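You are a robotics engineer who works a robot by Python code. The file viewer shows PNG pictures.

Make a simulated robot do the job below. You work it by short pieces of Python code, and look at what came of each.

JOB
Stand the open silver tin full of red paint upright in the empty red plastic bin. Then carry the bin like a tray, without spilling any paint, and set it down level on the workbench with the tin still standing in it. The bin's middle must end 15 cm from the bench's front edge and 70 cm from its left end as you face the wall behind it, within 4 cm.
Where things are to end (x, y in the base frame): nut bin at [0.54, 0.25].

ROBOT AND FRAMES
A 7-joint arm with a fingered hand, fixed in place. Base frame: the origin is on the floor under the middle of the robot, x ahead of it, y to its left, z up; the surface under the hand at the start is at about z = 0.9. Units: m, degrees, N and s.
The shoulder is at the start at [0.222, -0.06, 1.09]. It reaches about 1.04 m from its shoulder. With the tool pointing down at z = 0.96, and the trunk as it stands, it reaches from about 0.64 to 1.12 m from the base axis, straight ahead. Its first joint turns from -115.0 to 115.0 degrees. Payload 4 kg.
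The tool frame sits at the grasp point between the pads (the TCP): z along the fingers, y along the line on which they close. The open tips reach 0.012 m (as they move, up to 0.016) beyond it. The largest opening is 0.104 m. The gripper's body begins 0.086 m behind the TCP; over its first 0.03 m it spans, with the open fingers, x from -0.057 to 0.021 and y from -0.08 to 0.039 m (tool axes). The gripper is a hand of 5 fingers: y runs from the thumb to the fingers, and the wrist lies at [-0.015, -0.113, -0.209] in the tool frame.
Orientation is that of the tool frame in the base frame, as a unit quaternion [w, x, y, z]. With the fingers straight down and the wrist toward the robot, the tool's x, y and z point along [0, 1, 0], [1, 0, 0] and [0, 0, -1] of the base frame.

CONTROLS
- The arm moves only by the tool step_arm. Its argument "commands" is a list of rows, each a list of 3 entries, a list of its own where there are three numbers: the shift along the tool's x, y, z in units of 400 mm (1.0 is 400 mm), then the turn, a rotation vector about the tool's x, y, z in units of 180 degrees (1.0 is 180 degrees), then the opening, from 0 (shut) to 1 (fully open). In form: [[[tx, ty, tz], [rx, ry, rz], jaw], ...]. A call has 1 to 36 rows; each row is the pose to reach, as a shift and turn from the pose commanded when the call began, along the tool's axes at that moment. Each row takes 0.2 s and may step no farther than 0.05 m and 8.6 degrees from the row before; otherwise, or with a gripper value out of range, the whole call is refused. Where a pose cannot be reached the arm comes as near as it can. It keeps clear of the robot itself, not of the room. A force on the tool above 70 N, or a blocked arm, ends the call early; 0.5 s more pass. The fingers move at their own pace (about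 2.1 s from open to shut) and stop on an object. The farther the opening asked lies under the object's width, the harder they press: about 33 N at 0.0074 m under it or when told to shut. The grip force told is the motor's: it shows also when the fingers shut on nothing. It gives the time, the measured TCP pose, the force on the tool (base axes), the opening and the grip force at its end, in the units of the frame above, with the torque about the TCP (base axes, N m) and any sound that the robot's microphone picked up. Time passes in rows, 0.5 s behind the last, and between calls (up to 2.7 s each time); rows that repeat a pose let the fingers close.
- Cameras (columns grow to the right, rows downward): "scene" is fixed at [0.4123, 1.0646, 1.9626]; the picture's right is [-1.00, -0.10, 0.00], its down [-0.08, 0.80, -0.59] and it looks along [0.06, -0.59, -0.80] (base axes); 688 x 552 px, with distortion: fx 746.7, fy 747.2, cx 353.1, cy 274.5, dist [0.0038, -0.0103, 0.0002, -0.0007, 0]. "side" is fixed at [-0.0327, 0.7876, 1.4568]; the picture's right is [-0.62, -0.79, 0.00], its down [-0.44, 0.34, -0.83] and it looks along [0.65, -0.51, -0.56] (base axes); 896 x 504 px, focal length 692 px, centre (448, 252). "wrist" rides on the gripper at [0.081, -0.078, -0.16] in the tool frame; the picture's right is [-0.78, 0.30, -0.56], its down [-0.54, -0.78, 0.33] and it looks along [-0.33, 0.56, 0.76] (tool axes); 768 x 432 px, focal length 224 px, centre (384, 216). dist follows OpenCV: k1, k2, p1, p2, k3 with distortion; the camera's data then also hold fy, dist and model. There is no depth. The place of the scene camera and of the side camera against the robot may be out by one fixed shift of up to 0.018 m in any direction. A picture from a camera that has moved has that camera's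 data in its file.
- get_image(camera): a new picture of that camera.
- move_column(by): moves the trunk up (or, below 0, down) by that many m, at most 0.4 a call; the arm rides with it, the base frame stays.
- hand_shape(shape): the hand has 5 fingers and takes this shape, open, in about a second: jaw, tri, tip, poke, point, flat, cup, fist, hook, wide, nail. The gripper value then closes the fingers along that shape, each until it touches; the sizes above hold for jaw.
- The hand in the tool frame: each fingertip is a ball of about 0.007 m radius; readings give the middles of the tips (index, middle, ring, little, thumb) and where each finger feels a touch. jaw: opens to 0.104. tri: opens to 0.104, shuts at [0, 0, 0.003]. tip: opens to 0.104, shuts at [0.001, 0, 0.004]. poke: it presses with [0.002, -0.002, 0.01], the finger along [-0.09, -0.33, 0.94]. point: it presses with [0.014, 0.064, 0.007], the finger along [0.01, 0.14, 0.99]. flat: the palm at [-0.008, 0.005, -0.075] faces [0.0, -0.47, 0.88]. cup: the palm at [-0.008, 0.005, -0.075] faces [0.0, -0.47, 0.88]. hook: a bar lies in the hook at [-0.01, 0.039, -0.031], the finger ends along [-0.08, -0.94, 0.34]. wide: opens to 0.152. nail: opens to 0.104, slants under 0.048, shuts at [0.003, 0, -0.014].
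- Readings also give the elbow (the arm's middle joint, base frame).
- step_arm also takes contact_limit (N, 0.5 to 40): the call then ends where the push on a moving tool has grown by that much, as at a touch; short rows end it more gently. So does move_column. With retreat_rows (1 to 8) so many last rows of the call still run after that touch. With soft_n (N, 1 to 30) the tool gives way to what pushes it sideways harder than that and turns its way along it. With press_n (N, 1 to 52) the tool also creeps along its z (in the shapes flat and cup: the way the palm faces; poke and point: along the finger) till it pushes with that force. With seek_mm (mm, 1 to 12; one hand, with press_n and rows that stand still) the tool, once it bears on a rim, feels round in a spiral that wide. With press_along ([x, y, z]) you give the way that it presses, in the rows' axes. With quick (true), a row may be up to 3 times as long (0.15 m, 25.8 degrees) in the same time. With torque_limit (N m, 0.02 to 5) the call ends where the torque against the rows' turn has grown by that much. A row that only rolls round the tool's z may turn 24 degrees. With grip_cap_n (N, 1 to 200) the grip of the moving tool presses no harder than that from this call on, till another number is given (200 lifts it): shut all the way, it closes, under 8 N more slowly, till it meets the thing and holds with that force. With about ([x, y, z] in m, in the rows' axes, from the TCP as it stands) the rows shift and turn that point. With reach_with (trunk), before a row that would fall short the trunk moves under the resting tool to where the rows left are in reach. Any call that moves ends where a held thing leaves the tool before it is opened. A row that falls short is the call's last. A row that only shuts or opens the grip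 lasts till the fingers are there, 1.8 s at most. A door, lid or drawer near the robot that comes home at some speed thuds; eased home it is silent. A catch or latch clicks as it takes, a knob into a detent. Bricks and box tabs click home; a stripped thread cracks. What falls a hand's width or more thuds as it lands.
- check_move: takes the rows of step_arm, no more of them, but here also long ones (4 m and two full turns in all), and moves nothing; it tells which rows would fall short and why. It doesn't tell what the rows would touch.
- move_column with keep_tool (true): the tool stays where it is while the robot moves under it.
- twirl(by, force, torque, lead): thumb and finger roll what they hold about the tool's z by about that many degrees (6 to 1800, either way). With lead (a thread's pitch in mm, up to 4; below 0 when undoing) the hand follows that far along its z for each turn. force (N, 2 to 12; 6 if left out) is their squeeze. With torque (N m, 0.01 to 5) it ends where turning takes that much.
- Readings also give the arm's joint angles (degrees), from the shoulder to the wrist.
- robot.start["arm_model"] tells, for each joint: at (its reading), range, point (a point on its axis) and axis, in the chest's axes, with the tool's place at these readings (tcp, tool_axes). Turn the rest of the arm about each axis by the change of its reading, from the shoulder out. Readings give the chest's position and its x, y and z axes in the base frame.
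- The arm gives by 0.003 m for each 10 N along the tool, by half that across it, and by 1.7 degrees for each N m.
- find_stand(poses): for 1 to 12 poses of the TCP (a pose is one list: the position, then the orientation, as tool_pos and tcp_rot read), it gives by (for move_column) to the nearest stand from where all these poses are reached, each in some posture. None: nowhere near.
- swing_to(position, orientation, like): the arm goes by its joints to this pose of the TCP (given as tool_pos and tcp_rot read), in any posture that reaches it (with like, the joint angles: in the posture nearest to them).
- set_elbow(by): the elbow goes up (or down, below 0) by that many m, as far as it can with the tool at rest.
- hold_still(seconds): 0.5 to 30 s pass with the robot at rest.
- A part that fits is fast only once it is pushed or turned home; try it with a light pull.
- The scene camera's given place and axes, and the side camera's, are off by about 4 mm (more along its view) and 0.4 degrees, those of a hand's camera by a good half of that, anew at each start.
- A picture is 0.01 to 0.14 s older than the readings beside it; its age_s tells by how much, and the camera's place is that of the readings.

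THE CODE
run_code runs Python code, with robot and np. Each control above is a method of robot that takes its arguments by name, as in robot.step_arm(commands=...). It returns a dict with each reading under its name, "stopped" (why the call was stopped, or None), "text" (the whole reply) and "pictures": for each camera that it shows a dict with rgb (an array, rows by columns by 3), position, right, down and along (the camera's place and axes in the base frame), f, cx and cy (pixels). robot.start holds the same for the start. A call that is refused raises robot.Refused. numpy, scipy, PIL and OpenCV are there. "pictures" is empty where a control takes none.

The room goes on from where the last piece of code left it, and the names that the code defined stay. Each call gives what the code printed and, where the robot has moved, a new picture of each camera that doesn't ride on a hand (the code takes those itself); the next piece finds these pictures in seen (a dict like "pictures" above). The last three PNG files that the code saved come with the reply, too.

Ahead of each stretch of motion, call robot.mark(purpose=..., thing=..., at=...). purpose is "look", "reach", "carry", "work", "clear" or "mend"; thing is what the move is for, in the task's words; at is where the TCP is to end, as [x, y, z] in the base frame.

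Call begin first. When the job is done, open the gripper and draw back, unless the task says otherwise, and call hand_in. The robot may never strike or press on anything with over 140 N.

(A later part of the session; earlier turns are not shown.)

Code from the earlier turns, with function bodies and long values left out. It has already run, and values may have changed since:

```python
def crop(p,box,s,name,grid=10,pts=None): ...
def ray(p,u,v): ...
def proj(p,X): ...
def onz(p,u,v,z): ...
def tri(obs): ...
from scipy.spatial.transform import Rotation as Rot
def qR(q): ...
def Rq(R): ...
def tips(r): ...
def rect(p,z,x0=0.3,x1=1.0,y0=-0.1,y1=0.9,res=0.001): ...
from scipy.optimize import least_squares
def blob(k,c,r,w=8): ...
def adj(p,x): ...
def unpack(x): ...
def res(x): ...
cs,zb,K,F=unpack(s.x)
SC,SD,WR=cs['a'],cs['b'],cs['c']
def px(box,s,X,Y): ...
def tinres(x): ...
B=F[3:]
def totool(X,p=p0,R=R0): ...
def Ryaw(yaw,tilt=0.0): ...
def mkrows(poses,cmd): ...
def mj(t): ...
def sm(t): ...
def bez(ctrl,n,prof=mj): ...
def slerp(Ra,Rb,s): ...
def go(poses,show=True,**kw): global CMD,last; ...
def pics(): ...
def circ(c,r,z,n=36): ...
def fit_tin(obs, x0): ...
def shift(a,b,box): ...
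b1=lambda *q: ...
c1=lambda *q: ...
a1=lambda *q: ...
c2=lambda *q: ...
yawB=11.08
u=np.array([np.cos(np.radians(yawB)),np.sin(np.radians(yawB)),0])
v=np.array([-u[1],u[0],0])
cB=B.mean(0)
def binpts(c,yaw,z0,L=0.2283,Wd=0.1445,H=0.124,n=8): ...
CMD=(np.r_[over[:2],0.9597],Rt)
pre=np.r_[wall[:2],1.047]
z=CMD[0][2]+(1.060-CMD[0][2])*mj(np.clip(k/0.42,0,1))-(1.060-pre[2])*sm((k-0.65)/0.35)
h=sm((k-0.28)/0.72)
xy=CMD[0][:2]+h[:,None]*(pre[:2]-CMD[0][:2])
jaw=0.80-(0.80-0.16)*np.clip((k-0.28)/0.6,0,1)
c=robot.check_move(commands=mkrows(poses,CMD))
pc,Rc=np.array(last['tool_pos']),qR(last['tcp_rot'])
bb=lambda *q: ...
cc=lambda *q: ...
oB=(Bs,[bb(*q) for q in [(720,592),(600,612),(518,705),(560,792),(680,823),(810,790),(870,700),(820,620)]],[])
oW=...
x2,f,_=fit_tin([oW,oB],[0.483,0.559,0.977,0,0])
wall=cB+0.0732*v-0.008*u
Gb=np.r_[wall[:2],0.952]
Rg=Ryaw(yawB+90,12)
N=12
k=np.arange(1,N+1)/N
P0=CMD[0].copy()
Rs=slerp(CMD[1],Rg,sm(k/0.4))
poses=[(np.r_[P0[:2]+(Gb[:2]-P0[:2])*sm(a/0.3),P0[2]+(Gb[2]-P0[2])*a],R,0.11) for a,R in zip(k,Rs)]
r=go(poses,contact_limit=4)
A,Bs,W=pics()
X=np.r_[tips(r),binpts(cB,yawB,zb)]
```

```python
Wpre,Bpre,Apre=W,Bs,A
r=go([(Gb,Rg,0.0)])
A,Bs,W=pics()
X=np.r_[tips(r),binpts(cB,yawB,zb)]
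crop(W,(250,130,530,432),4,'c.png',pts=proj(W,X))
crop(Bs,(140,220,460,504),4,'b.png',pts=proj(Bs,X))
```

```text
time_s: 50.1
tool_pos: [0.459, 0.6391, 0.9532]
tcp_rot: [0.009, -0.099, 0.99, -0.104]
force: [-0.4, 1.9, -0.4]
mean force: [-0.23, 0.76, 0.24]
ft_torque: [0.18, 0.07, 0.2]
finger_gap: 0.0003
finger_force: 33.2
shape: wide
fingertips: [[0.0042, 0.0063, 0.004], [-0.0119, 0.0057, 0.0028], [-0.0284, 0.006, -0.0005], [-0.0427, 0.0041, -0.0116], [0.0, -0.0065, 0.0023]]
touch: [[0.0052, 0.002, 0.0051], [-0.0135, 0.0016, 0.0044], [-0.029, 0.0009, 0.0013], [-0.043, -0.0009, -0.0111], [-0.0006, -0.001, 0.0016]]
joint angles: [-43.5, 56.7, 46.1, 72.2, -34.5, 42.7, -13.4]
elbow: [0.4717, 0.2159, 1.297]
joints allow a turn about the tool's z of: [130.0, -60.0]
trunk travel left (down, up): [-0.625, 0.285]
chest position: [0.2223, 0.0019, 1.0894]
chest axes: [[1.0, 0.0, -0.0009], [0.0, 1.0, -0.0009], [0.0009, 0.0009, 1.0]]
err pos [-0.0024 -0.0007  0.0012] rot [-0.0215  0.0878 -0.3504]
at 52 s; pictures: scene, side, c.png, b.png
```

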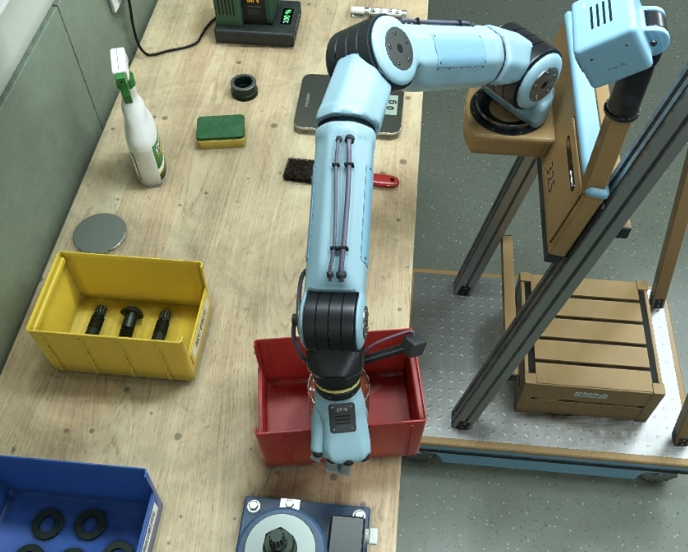

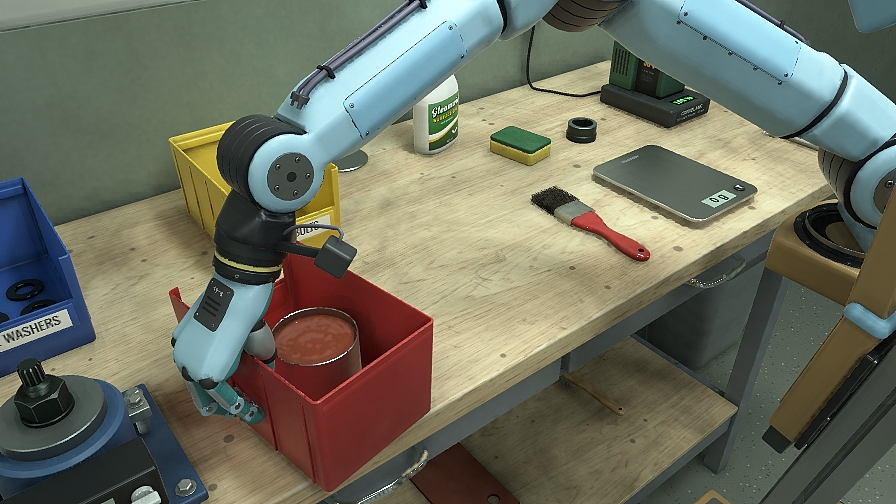

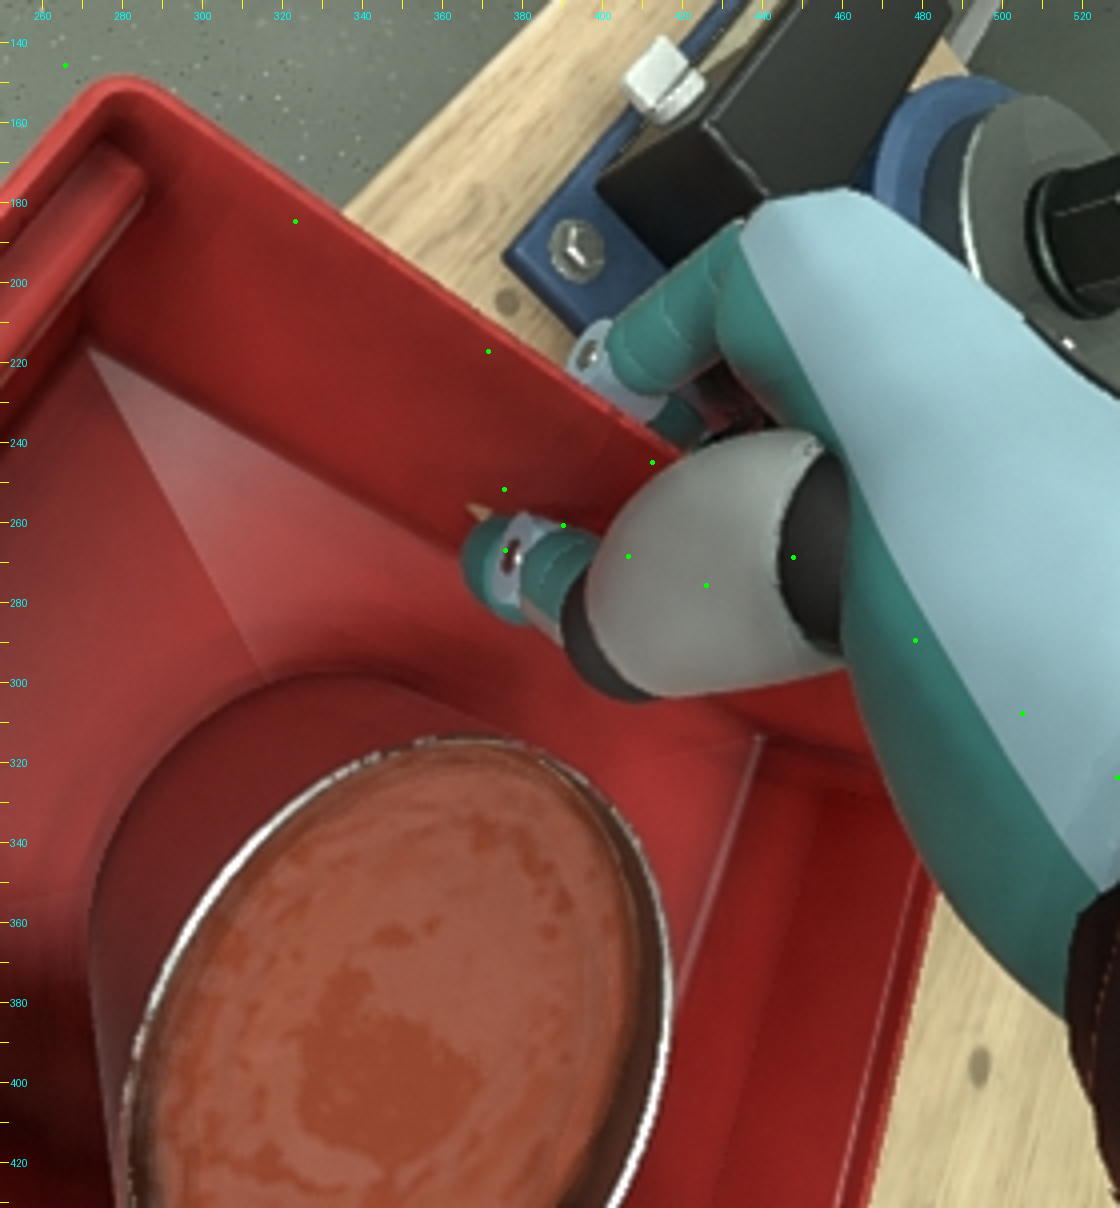

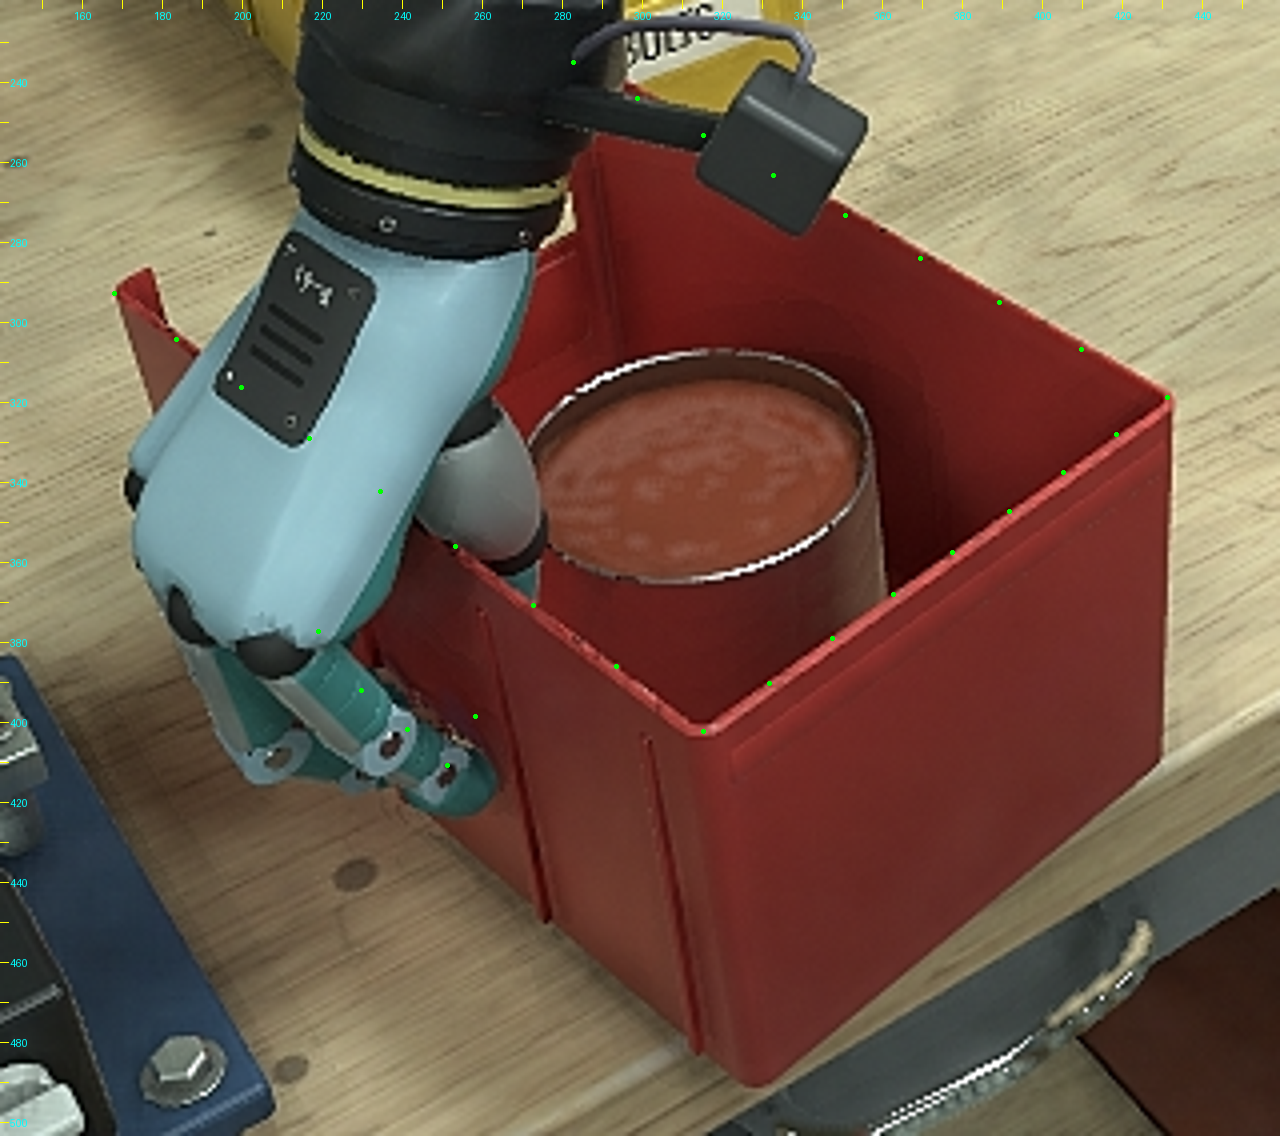

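```python
robot.mark(purpose='carry',thing='red plastic bin with the tin',at=[0.53,0.32,0.953])
pts,s=bez([Gb,Gb+[0,0,0.012]],7)
r=go([(p,Rg,0.0) for p in pts])
A,Bs,W=pics()
X=binpts(cB,yawB,zb+0.012)
crop(W,(150,100,530,432),3,'c.png',pts=proj(W,X))
crop(Bs,(140,220,460,504),4,'b.png',pts=proj(Bs,X))
crop(A,(235,310,445,485),6,'a.png',pts=proj(A,X))
```

```text
time_s: 54.5
tool_pos: [0.4592, 0.6396, 0.9648]
tcp_rot: [0.01, -0.096, 0.99, -0.103]
force: [-0.2, 0.5, -9.8]
ft_torque: [0.68, 0.12, -0.02]
finger_gap: 0.0
finger_force: 33.2
shape: wide
fingertips: [[0.006, 0.0074, 0.0048], [-0.0109, 0.0056, 0.0035], [-0.0257, 0.0031, -0.0008], [-0.0423, 0.0015, -0.0131], [0.001, -0.0061, 0.0014]]
touch: [[0.006, 0.0048, 0.0067], [-0.0108, 0.0007, 0.0038], [-0.026, -0.0026, 0.0002], -, [-0.0001, -0.0016, 0.0017]]
joint angles: [-43.5, 55.8, 46.3, 71.9, -34.0, 43.6, -13.4]
elbow: [0.4677, 0.2117, 1.3059]
joints allow a turn about the tool's z of: [130.0, -60.0]
trunk travel left (down, up): [-0.625, 0.285]
chest position: [0.2225, 0.0022, 1.0894]
chest axes: [[1.0, 0.0, -0.001], [0.0, 1.0, -0.0012], [0.001, 0.0012, 1.0]]
err pos [-0.0022 -0.0002  0.0008] rot [-0.1205 -0.0008  0.0028]
at 56 s; pictures: scene, side, c.png, b.png, a.png
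```

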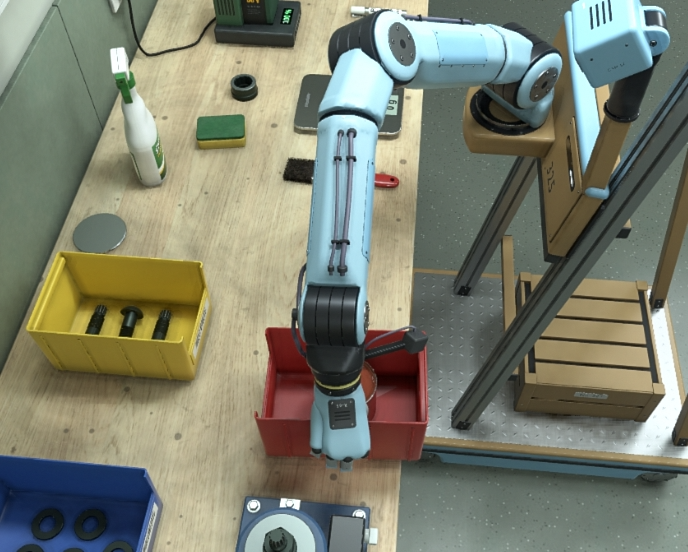

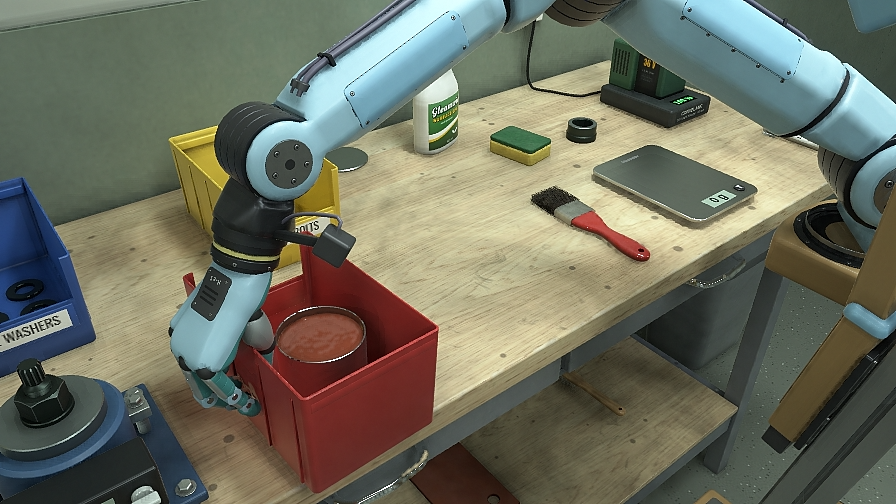

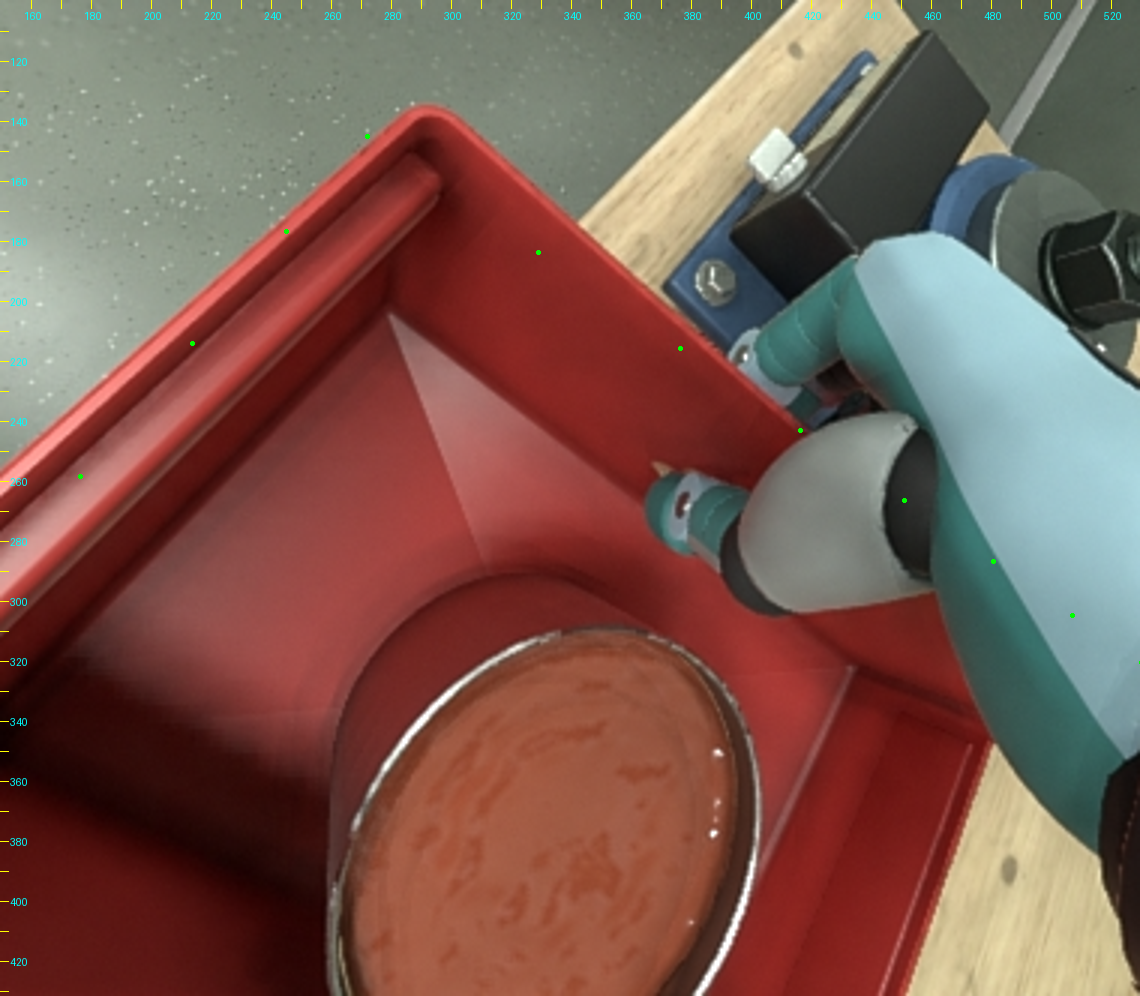

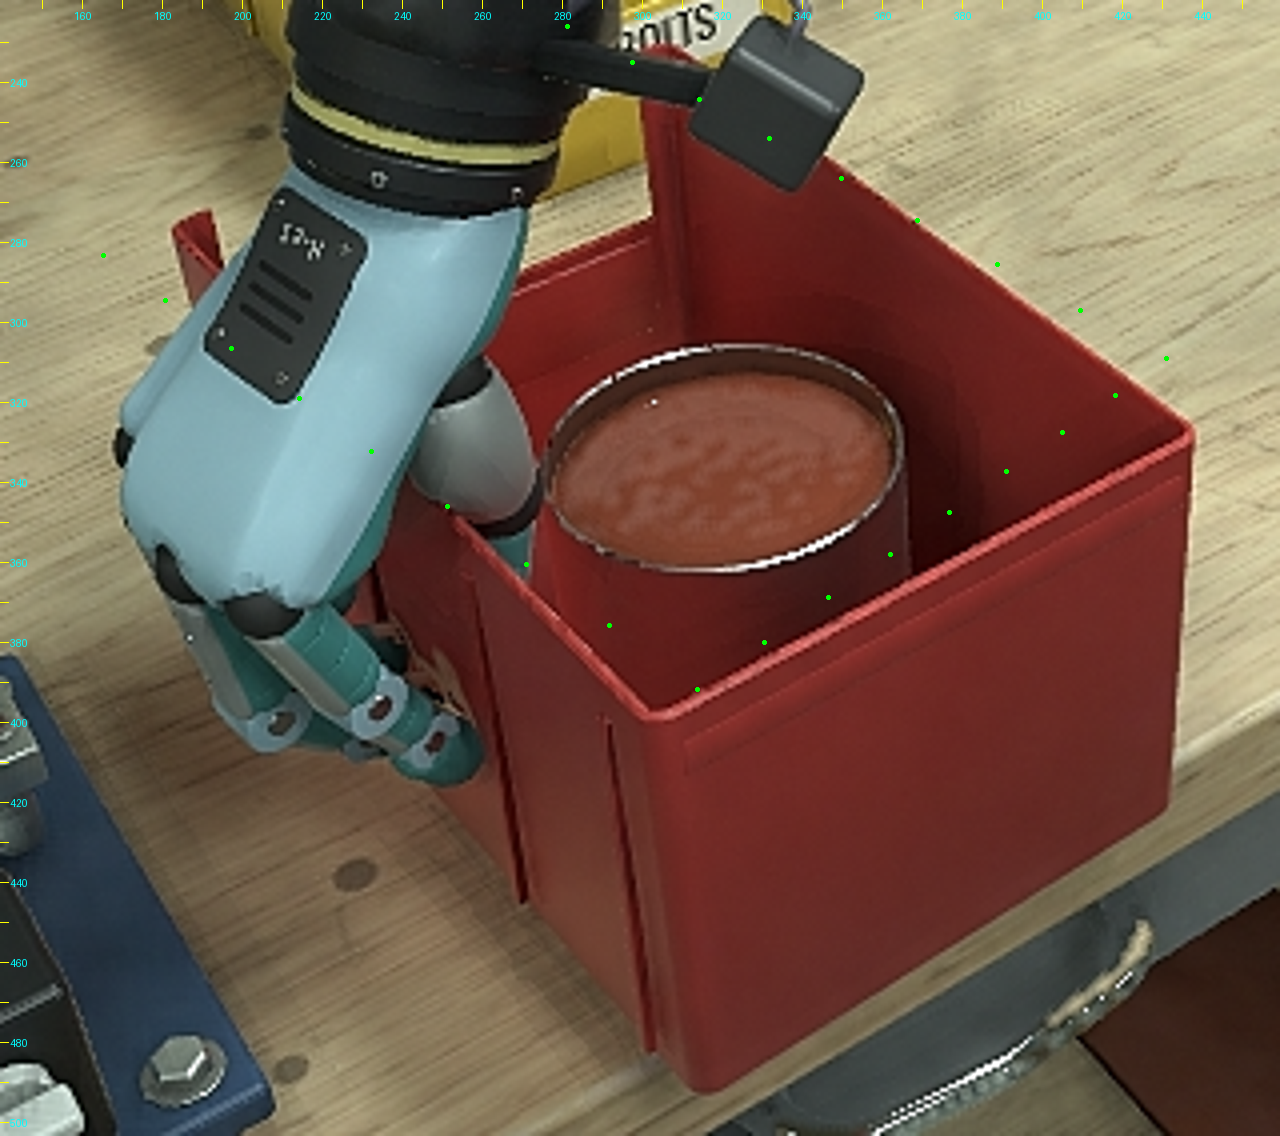

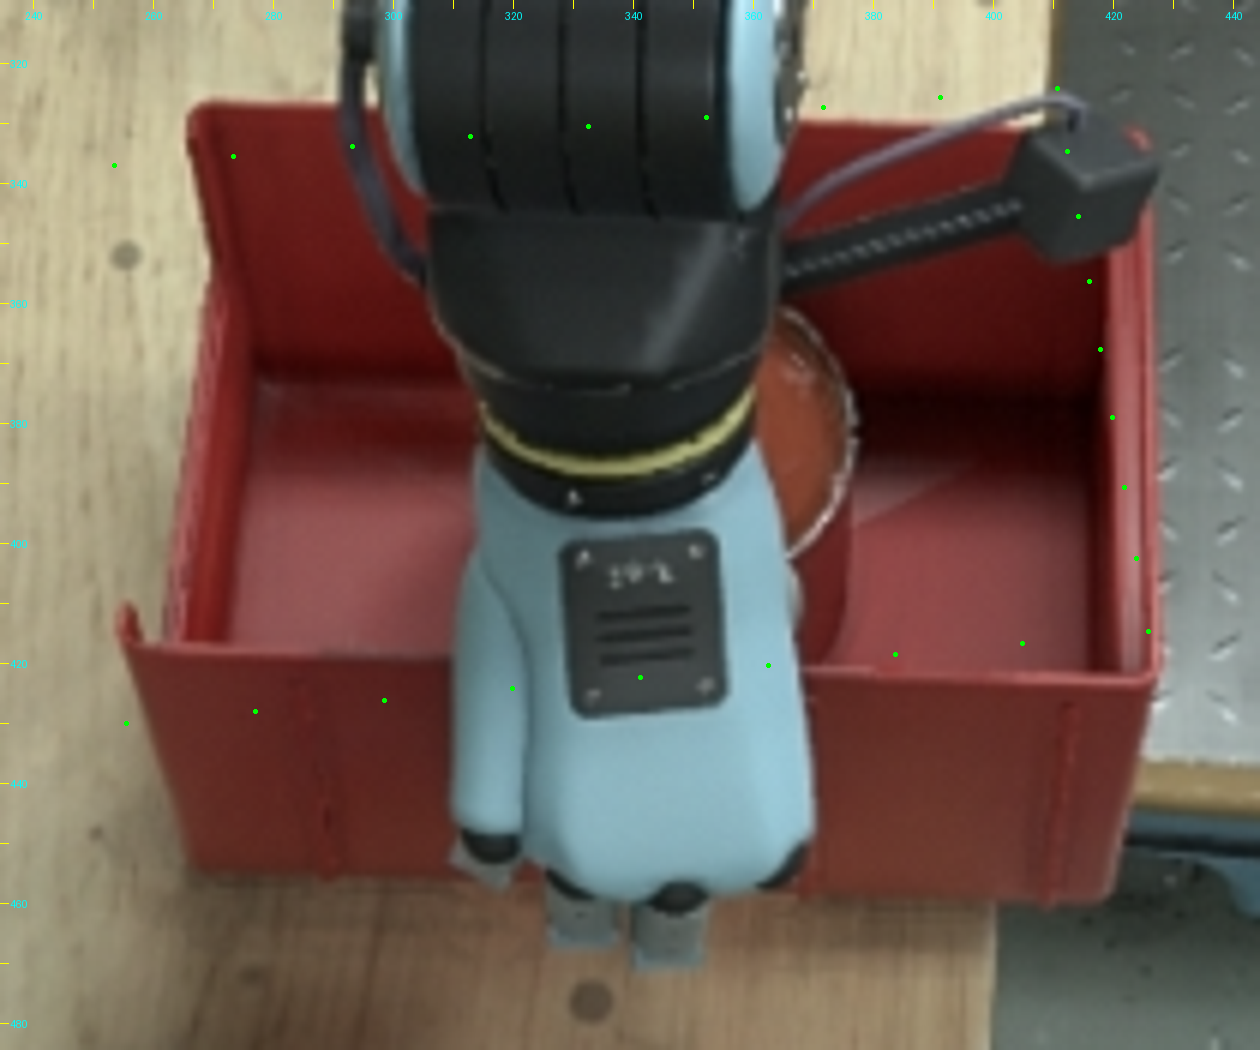

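```python
Rb0=Rot.from_euler('z',yawB,degrees=True).as_matrix()
loc={k:Rb0.T@(b-cB) for k,b in zip(['fr','nr','nl','fl'],B)}
loc['bnl']=Rb0.T@(tri([(SC,417,454),(SD,330,490)])[0]-cB)
loc['bfl']=Rb0.T@(tri([(SC,267,466.5),(SD,196,381)])[0]-cB)
loc['bnr']=Rb0.T@(onz(SD,429.3,409.5,zb+0.002)-cB)
print(loc)
def fit_bin(obs,x0):
    def rs(x):
        R=Rot.from_euler('xyz',x[3:],degrees=True).as_matrix()
        return np.concatenate([proj(p,x[:3]+R@loc[k])[0]-np.array(q) for p,k,q in obs])
    f=least_squares(rs,x0,x_scale=[.001]*3+[1]*3);return f.x,f.fun
b4=lambda *q:px((140,220),4,*q); a6=lambda *q:px((235,310),6,*q)
obs=[(Bs,'fl',b4(175,231)),(Bs,'nl',b4(660,715)),(Bs,'nr',b4(1191,432)),(Bs,'bnl',b4(708,1087)),(Bs,'bnr',b4(1168,806)),
(A,'fr',a6(197,110)),(A,'fl',a6(130,648)),(A,'nl',a6(1155,680)),(A,'bfl',a6(195,872)),(A,'bnl',a6(1108,896))]
xb,f=fit_bin(obs,[*cB,0,0,4]);print(xb,np.round(f,1))
def bottom(xb):
    R=Rot.from_euler('xyz',xb[3:],degrees=True).as_matrix()
    return np.array([xb[:3]+R@np.array([a*0.113,b*0.072,0]) for a,b in((1,-1),(-1,-1),(-1,1),(1,1))])
print(bottom(xb)-[0,0,zb])
pc,Rc=np.array(last['tool_pos']),qR(last['tcp_rot'])
Rb=Rot.from_euler('xyz',xb[3:],degrees=True).as_matrix()
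print('wall normal in tool',Rc.T@Rb[:,1],'rim at grip in tool',totool(xb[:3]+Rb@np.array([-0.018,0.0722,0.124]),pc,Rc))
oB=(Bs,[b4(*q) for q in [(730,345),(615,378),(547,465),(600,548),(700,570),(830,535),(903,440),(850,372)]],[])
w3=lambda *q:px((150,100),3,*q)
oW=(W,[w3(*q) for q in [(610,627),(480,672),(380,785),(335,900),(720,685),(757,800),(735,930)]],[w3(*q) for q in [(520,571),(420,605),(345,700)]])
oA=(A,[a6(*q) for q in [(790,310),(855,420),(830,510),(790,555)]],[])
x3,f,_=fit_tin([oW,oB,oA],[0.475,0.555,0.985,0,0]);print(x3,np.degrees(x3[3:]),np.round(f,1));print('tin top in bin',Rb.T@(x3[:3]-xb[:3]))
```

```text
{'fr': array([ 0.1142, -0.0721,  0.1237]), 'nr': array([-0.1141, -0.0723,  0.1246]), 'nl': array([-0.1142,  0.0725,  0.1238]), 'fl': array([0.1141, 0.072 , 0.1235]), 'bnl': array([-0.1116,  0.0699,  0.0028]), 'bfl': array([0.1114, 0.0692, 0.0009]), 'bnr': array([-0.1132, -0.0685,  0.002 ])}
[0.4741 0.5681 0.908  1.9772 0.1775 3.9312] [ 0.2 -0.5 -0.3  0.7  0.2 -1.1 -0.4  1.4  0.2  0.1 -0.2  0.4  0.3 -0.1 -0.4 -1.   0.1 -0.1 -0.6 -0.3]
[[0.5918 0.504  0.006 ]
 [0.3663 0.4885 0.0067]
 [0.3565 0.6321 0.0117]
 [0.5819 0.6476 0.011 ]]
wall normal in tool [-0.1244  0.9633 -0.2379] rim at grip in tool [ 0.0081 -0.0178 -0.0675]
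[ 0.4766  0.5527  0.985   0.0175 -0.0365] [ 1.0016 -2.0918] [ 0.1 -0.9 -1.8 -0.9 -0.2  0.4  2.1  0.5  0.2  0.  -0.  -1.2 -2.5  0.   1.1  1.   2.2  0.1  1.9  3.   2.   1.5]
tin top in bin [ 0.0012 -0.0129  0.0775]
at 56 s; pictures: none, as the robot has not moved
```

```python
rel_p=Rb.T@(CMD[0]-xb[:3]);rel_R=Rb.T@CMD[1]
goal=np.array([0.538,0.247])
N=33;k=np.arange(1,N+1)/N
h=mj(np.clip((k-0.04)/0.92,0,1))
xy=xb[:2]+h[:,None]*(goal-xb[:2])
z=xb[2]+(0.921-xb[2])*sm(k/0.25)-(0.921-0.908)*sm((k-0.72)/0.28)
lev=1-sm(k/0.25)
poses=[]
for a,b,l,hh in zip(xy,z,lev,h):
    R=Rot.from_euler('xyz',[xb[3]*l,xb[4]*l,xb[5]*(1-hh)],degrees=True).as_matrix()
    poses.append((np.r_[a,b]+R@rel_p,R@rel_R,0.0))
PP=np.array([p[0] for p in poses]);print(PP[::4]);print('acc',np.abs(np.diff(np.r_[[CMD[0]],[CMD[0]],PP,[PP[-1]]],2,axis=0)/0.04).max(0))
robot.mark(purpose='carry',thing='red plastic bin with the tin',at=[*map(float,PP[-1][:2]),float(PP[-1][2]-0.009)])
c=robot.check_move(commands=mkrows(poses,CMD));print(c['text'])
if 'every row is in reach' in c['text']:
    r=go(poses)
    A,Bs,W=pics()
    X=binpts(np.r_[goal,0],0,0.908)
    crop(W,(150,100,530,432),3,'c.png',pts=proj(W,X))
    crop(Bs,(370,110,650,360),4,'b.png',pts=proj(Bs,X))
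    crop(A,(230,150,420,310),6,'a.png',pts=proj(A,X))
```

```text
[[0.4613 0.6399 0.9644]
 [0.4622 0.6363 0.9708]
 [0.4684 0.6075 0.9744]
 [0.4811 0.5483 0.9744]
 [0.4977 0.4716 0.9744]
 [0.5136 0.3975 0.9744]
 [0.5249 0.3452 0.9738]
 [0.5296 0.3232 0.9666]
 [0.53   0.3213 0.9614]]
acc [0.0112 0.0525 0.0179]
every row is in reach
fingertips at the last pose, as now bent (base frame): [[0.521, 0.326, 0.957], [0.538, 0.328, 0.959], [0.554, 0.328, 0.963], [0.569, 0.331, 0.975], [0.528, 0.315, 0.963]]
time_s: 64.6
tool_pos: [0.5282, 0.3215, 0.9627]
tcp_rot: [0.006, -0.061, 0.991, -0.121]
force: [-0.1, -0.7, -9.4]
ft_torque: [0.76, 0.09, -0.01]
finger_gap: 0.0
finger_force: 33.1
shape: wide
fingertips: [[0.0072, 0.0068, 0.0047], [-0.0099, 0.0059, 0.003], [-0.0281, 0.0031, -0.0017], [-0.0423, 0.0015, -0.0131], [-0.0001, -0.0061, 0.0023]]
touch: [[0.0065, 0.0028, 0.0057], [-0.0096, 0.0019, 0.0043], [-0.0264, -0.0016, 0.0015], -, [-0.0002, -0.0022, 0.0009]]
joint angles: [1.4, 36.1, 59.4, 119.7, -30.6, 26.8, -23.0]
elbow: [0.4864, -0.0313, 1.422]
joints allow a turn about the tool's z of: [80.0, -180.0]
trunk travel left (down, up): [-0.625, 0.285]
chest position: [0.2228, -0.0002, 1.0897]
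chest axes: [[1.0, 0.0, -0.0011], [0.0, 1.0, -0.0003], [0.0011, 0.0003, 1.0]]
err pos [-0.0018  0.0002  0.0013] rot [-0.0717  0.122   0.0995]
at 66 s; pictures: scene, side, c.png, b.png, a.png
```

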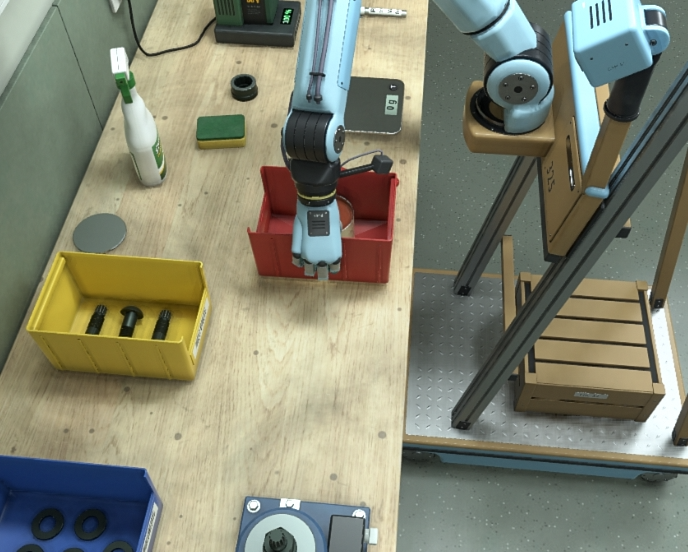

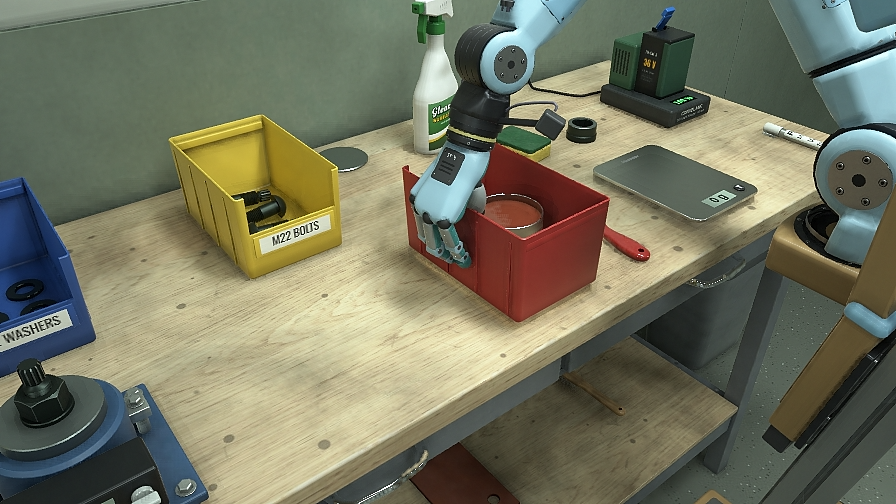

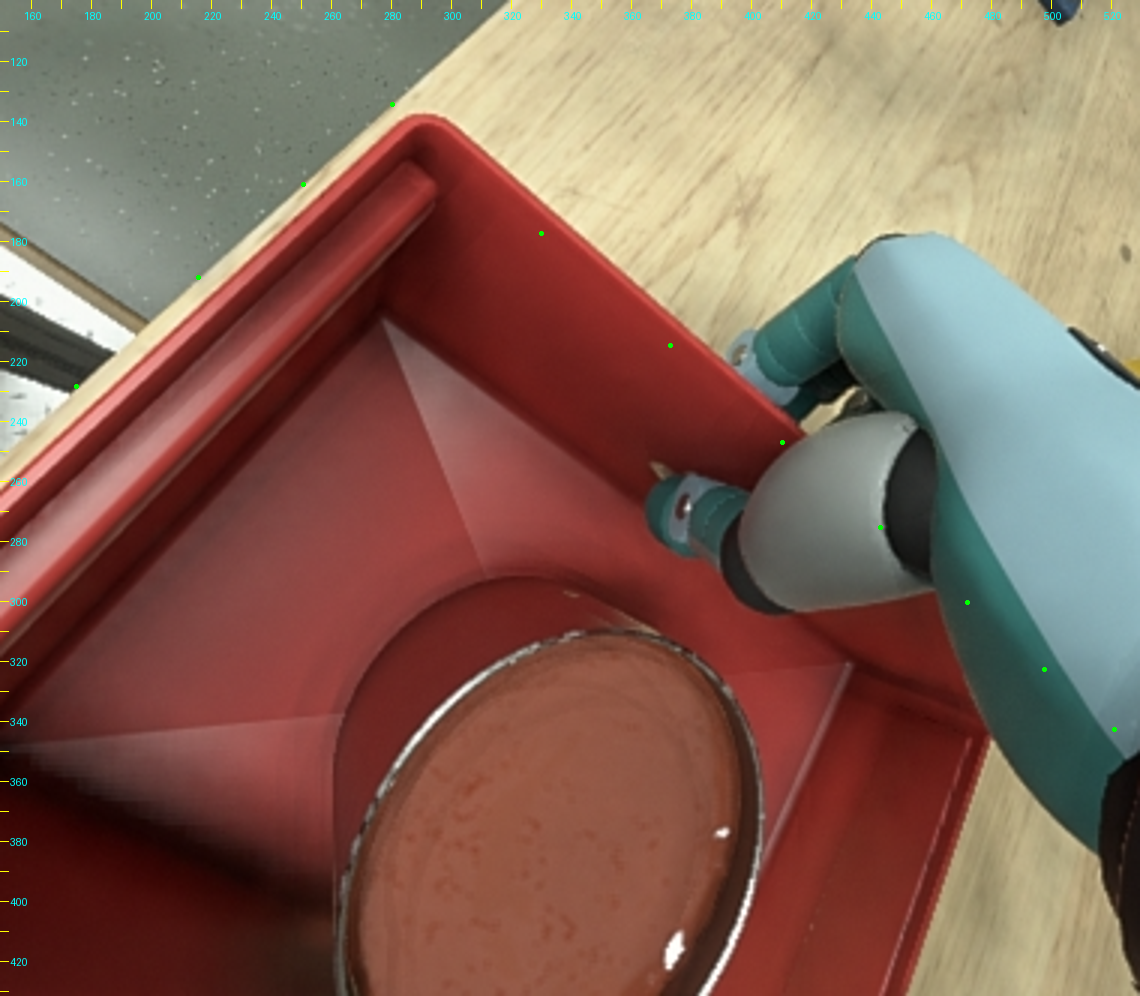

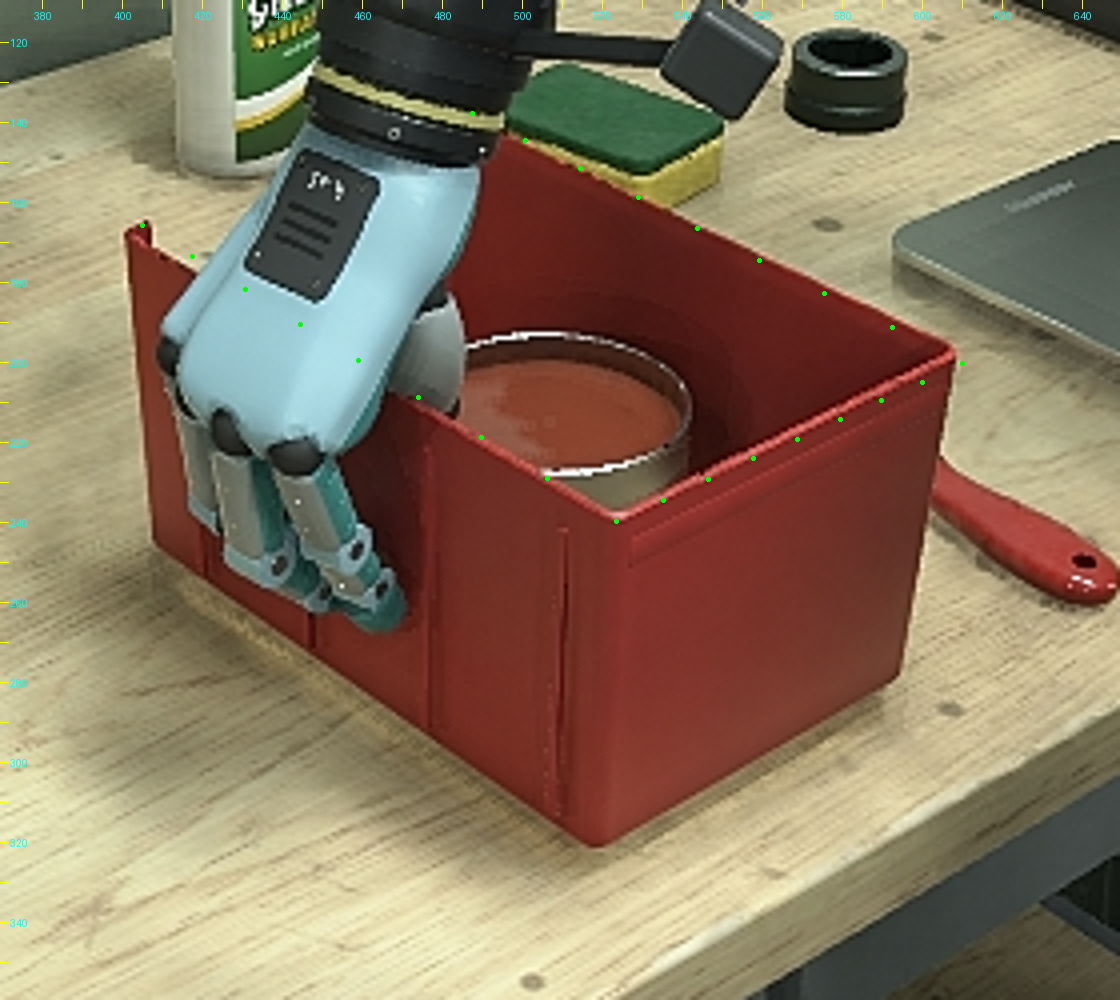

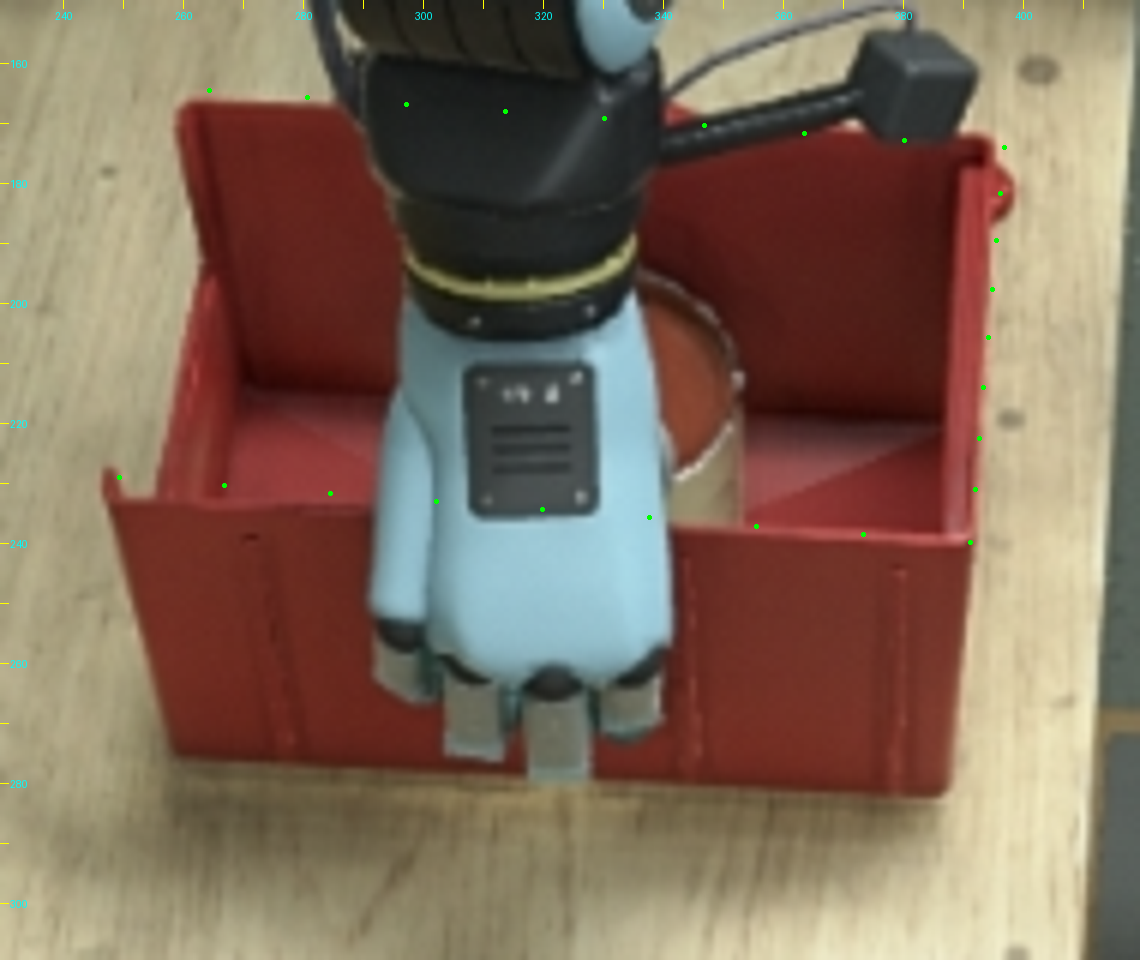

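```python
b4=lambda *q:px((370,110),4,*q); a6=lambda *q:px((230,150),6,*q)
obs=[(Bs,'fl',b4(128,236)),(Bs,'nl',b4(620,515)),(Bs,'nr',b4(951,350)),(Bs,'bnl',b4(597,844)),(Bs,'bnr',b4(898,675)),(Bs,'bfl',b4(156,542)),
(A,'fr',a6(186,108)),(A,'fl',a6(113,502)),(A,'nl',a6(971,542)),(A,'nr',a6(988,140)),(A,'bfl',a6(176,755)),(A,'bnl',a6(945,793))]
xb2,f=fit_bin(obs,[*goal,0.908,0,0,0]);print(xb2,np.round(f,1));print(bottom(xb2)-[0,0,zb])
P0,R1=CMD[0].copy(),CMD[1].copy()
if abs(xb2[3])<1.5 and abs(xb2[4])<1.5 and np.linalg.norm(xb2[:2]-goal)<0.012:
    dz=0.0115
    poses=[(P0-[0,0,dz*a],R1,0.0) for a in sm(np.arange(1,10)/9)]
    r=go(poses,contact_limit=15)
```

```text
[ 0.5401  0.248   0.9083 -0.5955  0.4686  1.8668] [-0.2 -0.4 -0.6  0.8  0.5 -0.5 -0.1  0.6  0.2  0.2 -0.5  0.5  0.2 -0.4  0.2 -0.6 -0.4 -0.7 -0.4 -0.7  0.1  0.4  0.2 -0.1]
[[0.6554 0.1797 0.0089]
 [0.4295 0.1723 0.0107]
 [0.4248 0.3163 0.0092]
 [0.6507 0.3236 0.0074]]
time_s: 71.6
tool_pos: [0.528, 0.3223, 0.9552]
tcp_rot: [0.008, -0.061, 0.991, -0.123]
force: [-1.1, -0.3, -2.5]
ft_torque: [0.72, -0.02, -0.04]
finger_gap: 0.0
finger_force: 32.9
shape: wide
fingertips: [[0.0059, 0.0067, 0.0048], [-0.0107, 0.0051, 0.0029], [-0.0268, 0.002, -0.0003], [-0.0423, 0.0015, -0.0131], [-0.0001, -0.0069, 0.002]]
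touch: [[0.0078, 0.0022, 0.0057], [-0.0108, -0.0004, 0.0041], [-0.0267, -0.0033, 0.0], -, [0.0002, -0.0025, 0.0009]]
joint angles: [0.3, 36.4, 57.8, 120.0, -31.6, 25.5, -22.5]
elbow: [0.4895, -0.0288, 1.4225]
joints allow a turn about the tool's z of: [60.0, -180.0]
trunk travel left (down, up): [-0.625, 0.285]
chest position: [0.2226, -0.0004, 1.0898]
chest axes: [[1.0, 0.0, -0.0009], [0.0, 1.0, -0.0002], [0.0009, 0.0002, 1.0]]
err pos [-0.002   0.001   0.0053] rot [ 0.1695 -0.0908  0.1258]
at 72 s; pictures: scene, side
```

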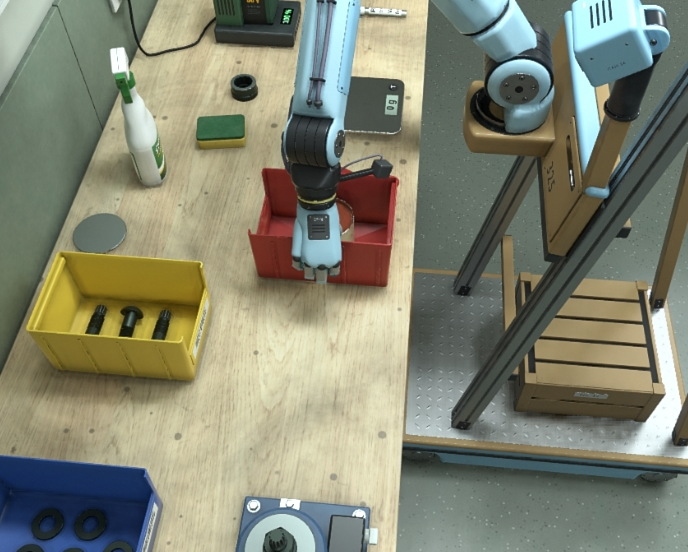

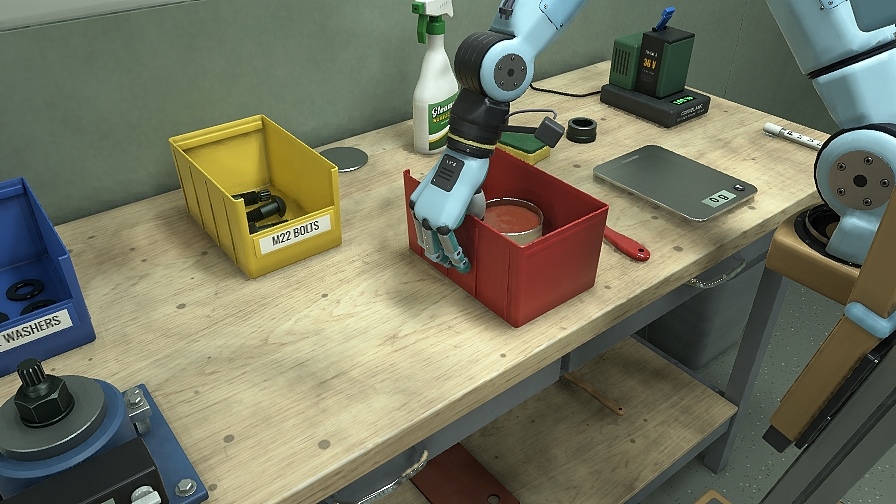

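```python
piv=np.array([0.53,0.320,zb]);P0,R1=CMD[0].copy(),CMD[1].copy()
axb=np.array([np.cos(np.radians(1.9)),np.sin(np.radians(1.9)),0])
poses=[]
for a in sm(np.arange(1,6)/5):
    Q=Rot.from_rotvec(axb*np.radians(2.3*a)).as_matrix();poses.append((piv+Q@(P0-piv),Q@R1,0.0))
r=go(poses,contact_limit=15)
if r['stopped'] is None and abs(r['ft_torque'][0])<0.45:
    robot.mark(purpose='clear',thing='red plastic bin',at=[0.50,0.38,1.17])
    r=go([(CMD[0],CMD[1],0.11)])
A,Bs,W=pics()
crop(W,(150,100,530,432),3,'c.png')
crop(Bs,(370,110,650,360),4,'b.png')
```

```text
time_s: 76.5
tool_pos: [0.5282, 0.3196, 0.9538]
tcp_rot: [0.008, -0.06, 0.992, -0.108]
force: [-1.1, 1.7, -0.7]
ft_torque: [0.21, -0.01, -0.01]
finger_gap: 0.0
finger_force: 33.2
shape: wide
fingertips: [[0.0057, 0.006, 0.0038], [-0.0107, 0.0051, 0.0029], [-0.0268, 0.002, -0.0003], [-0.0423, 0.0015, -0.0131], [-0.0001, -0.0069, 0.002]]
touch: [[0.0062, 0.0025, 0.0051], [-0.011, 0.0003, 0.0037], [-0.0261, -0.0041, -0.0003], -, [0.0008, -0.0025, 0.0012]]
joint angles: [2.0, 36.5, 58.8, 121.1, -31.4, 23.7, -23.2]
elbow: [0.4917, -0.035, 1.418]
joints allow a turn about the tool's z of: [30.0, -180.0]
trunk travel left (down, up): [-0.625, 0.285]
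chest position: [0.2226, -0.0003, 1.0897]
chest axes: [[1.0, 0.0001, -0.0009], [-0.0001, 1.0, -0.0002], [0.0009, 0.0002, 1.0]]
err pos [-0.0019  0.0003  0.0039] rot [0.7439 0.0177 0.2094]
time_s: 79.1
tool_pos: [0.5282, 0.3193, 0.9542]
tcp_rot: [0.008, -0.06, 0.992, -0.114]
force: [-0.7, -0.7, 0.3]
mean force: [-0.01, -0.11, -1.22]
ft_torque: [0.02, 0.0, 0.0]
finger_gap: 0.0185
finger_force: 0.0
shape: wide
fingertips: [[0.0064, 0.0151, 0.0039], [-0.0105, 0.0152, 0.0036], [-0.0271, 0.0145, -0.0001], [-0.0426, 0.0182, -0.0132], [-0.0004, -0.0172, 0.0016]]
joint angles: [1.6, 36.5, 58.6, 120.8, -31.3, 24.5, -23.1]
elbow: [0.4904, -0.0366, 1.4176]
joints allow a turn about the tool's z of: [30.0, -180.0]
trunk travel left (down, up): [-0.625, 0.285]
chest position: [0.2226, -0.0004, 1.0897]
chest axes: [[1.0, 0.0, -0.0009], [0.0, 1.0, -0.0002], [0.0009, 0.0002, 1.0]]
err pos [-0.0019  0.      0.0043] rot [1.4258 0.0603 0.2041]
at 81 s; pictures: scene, side, c.png, b.png
```

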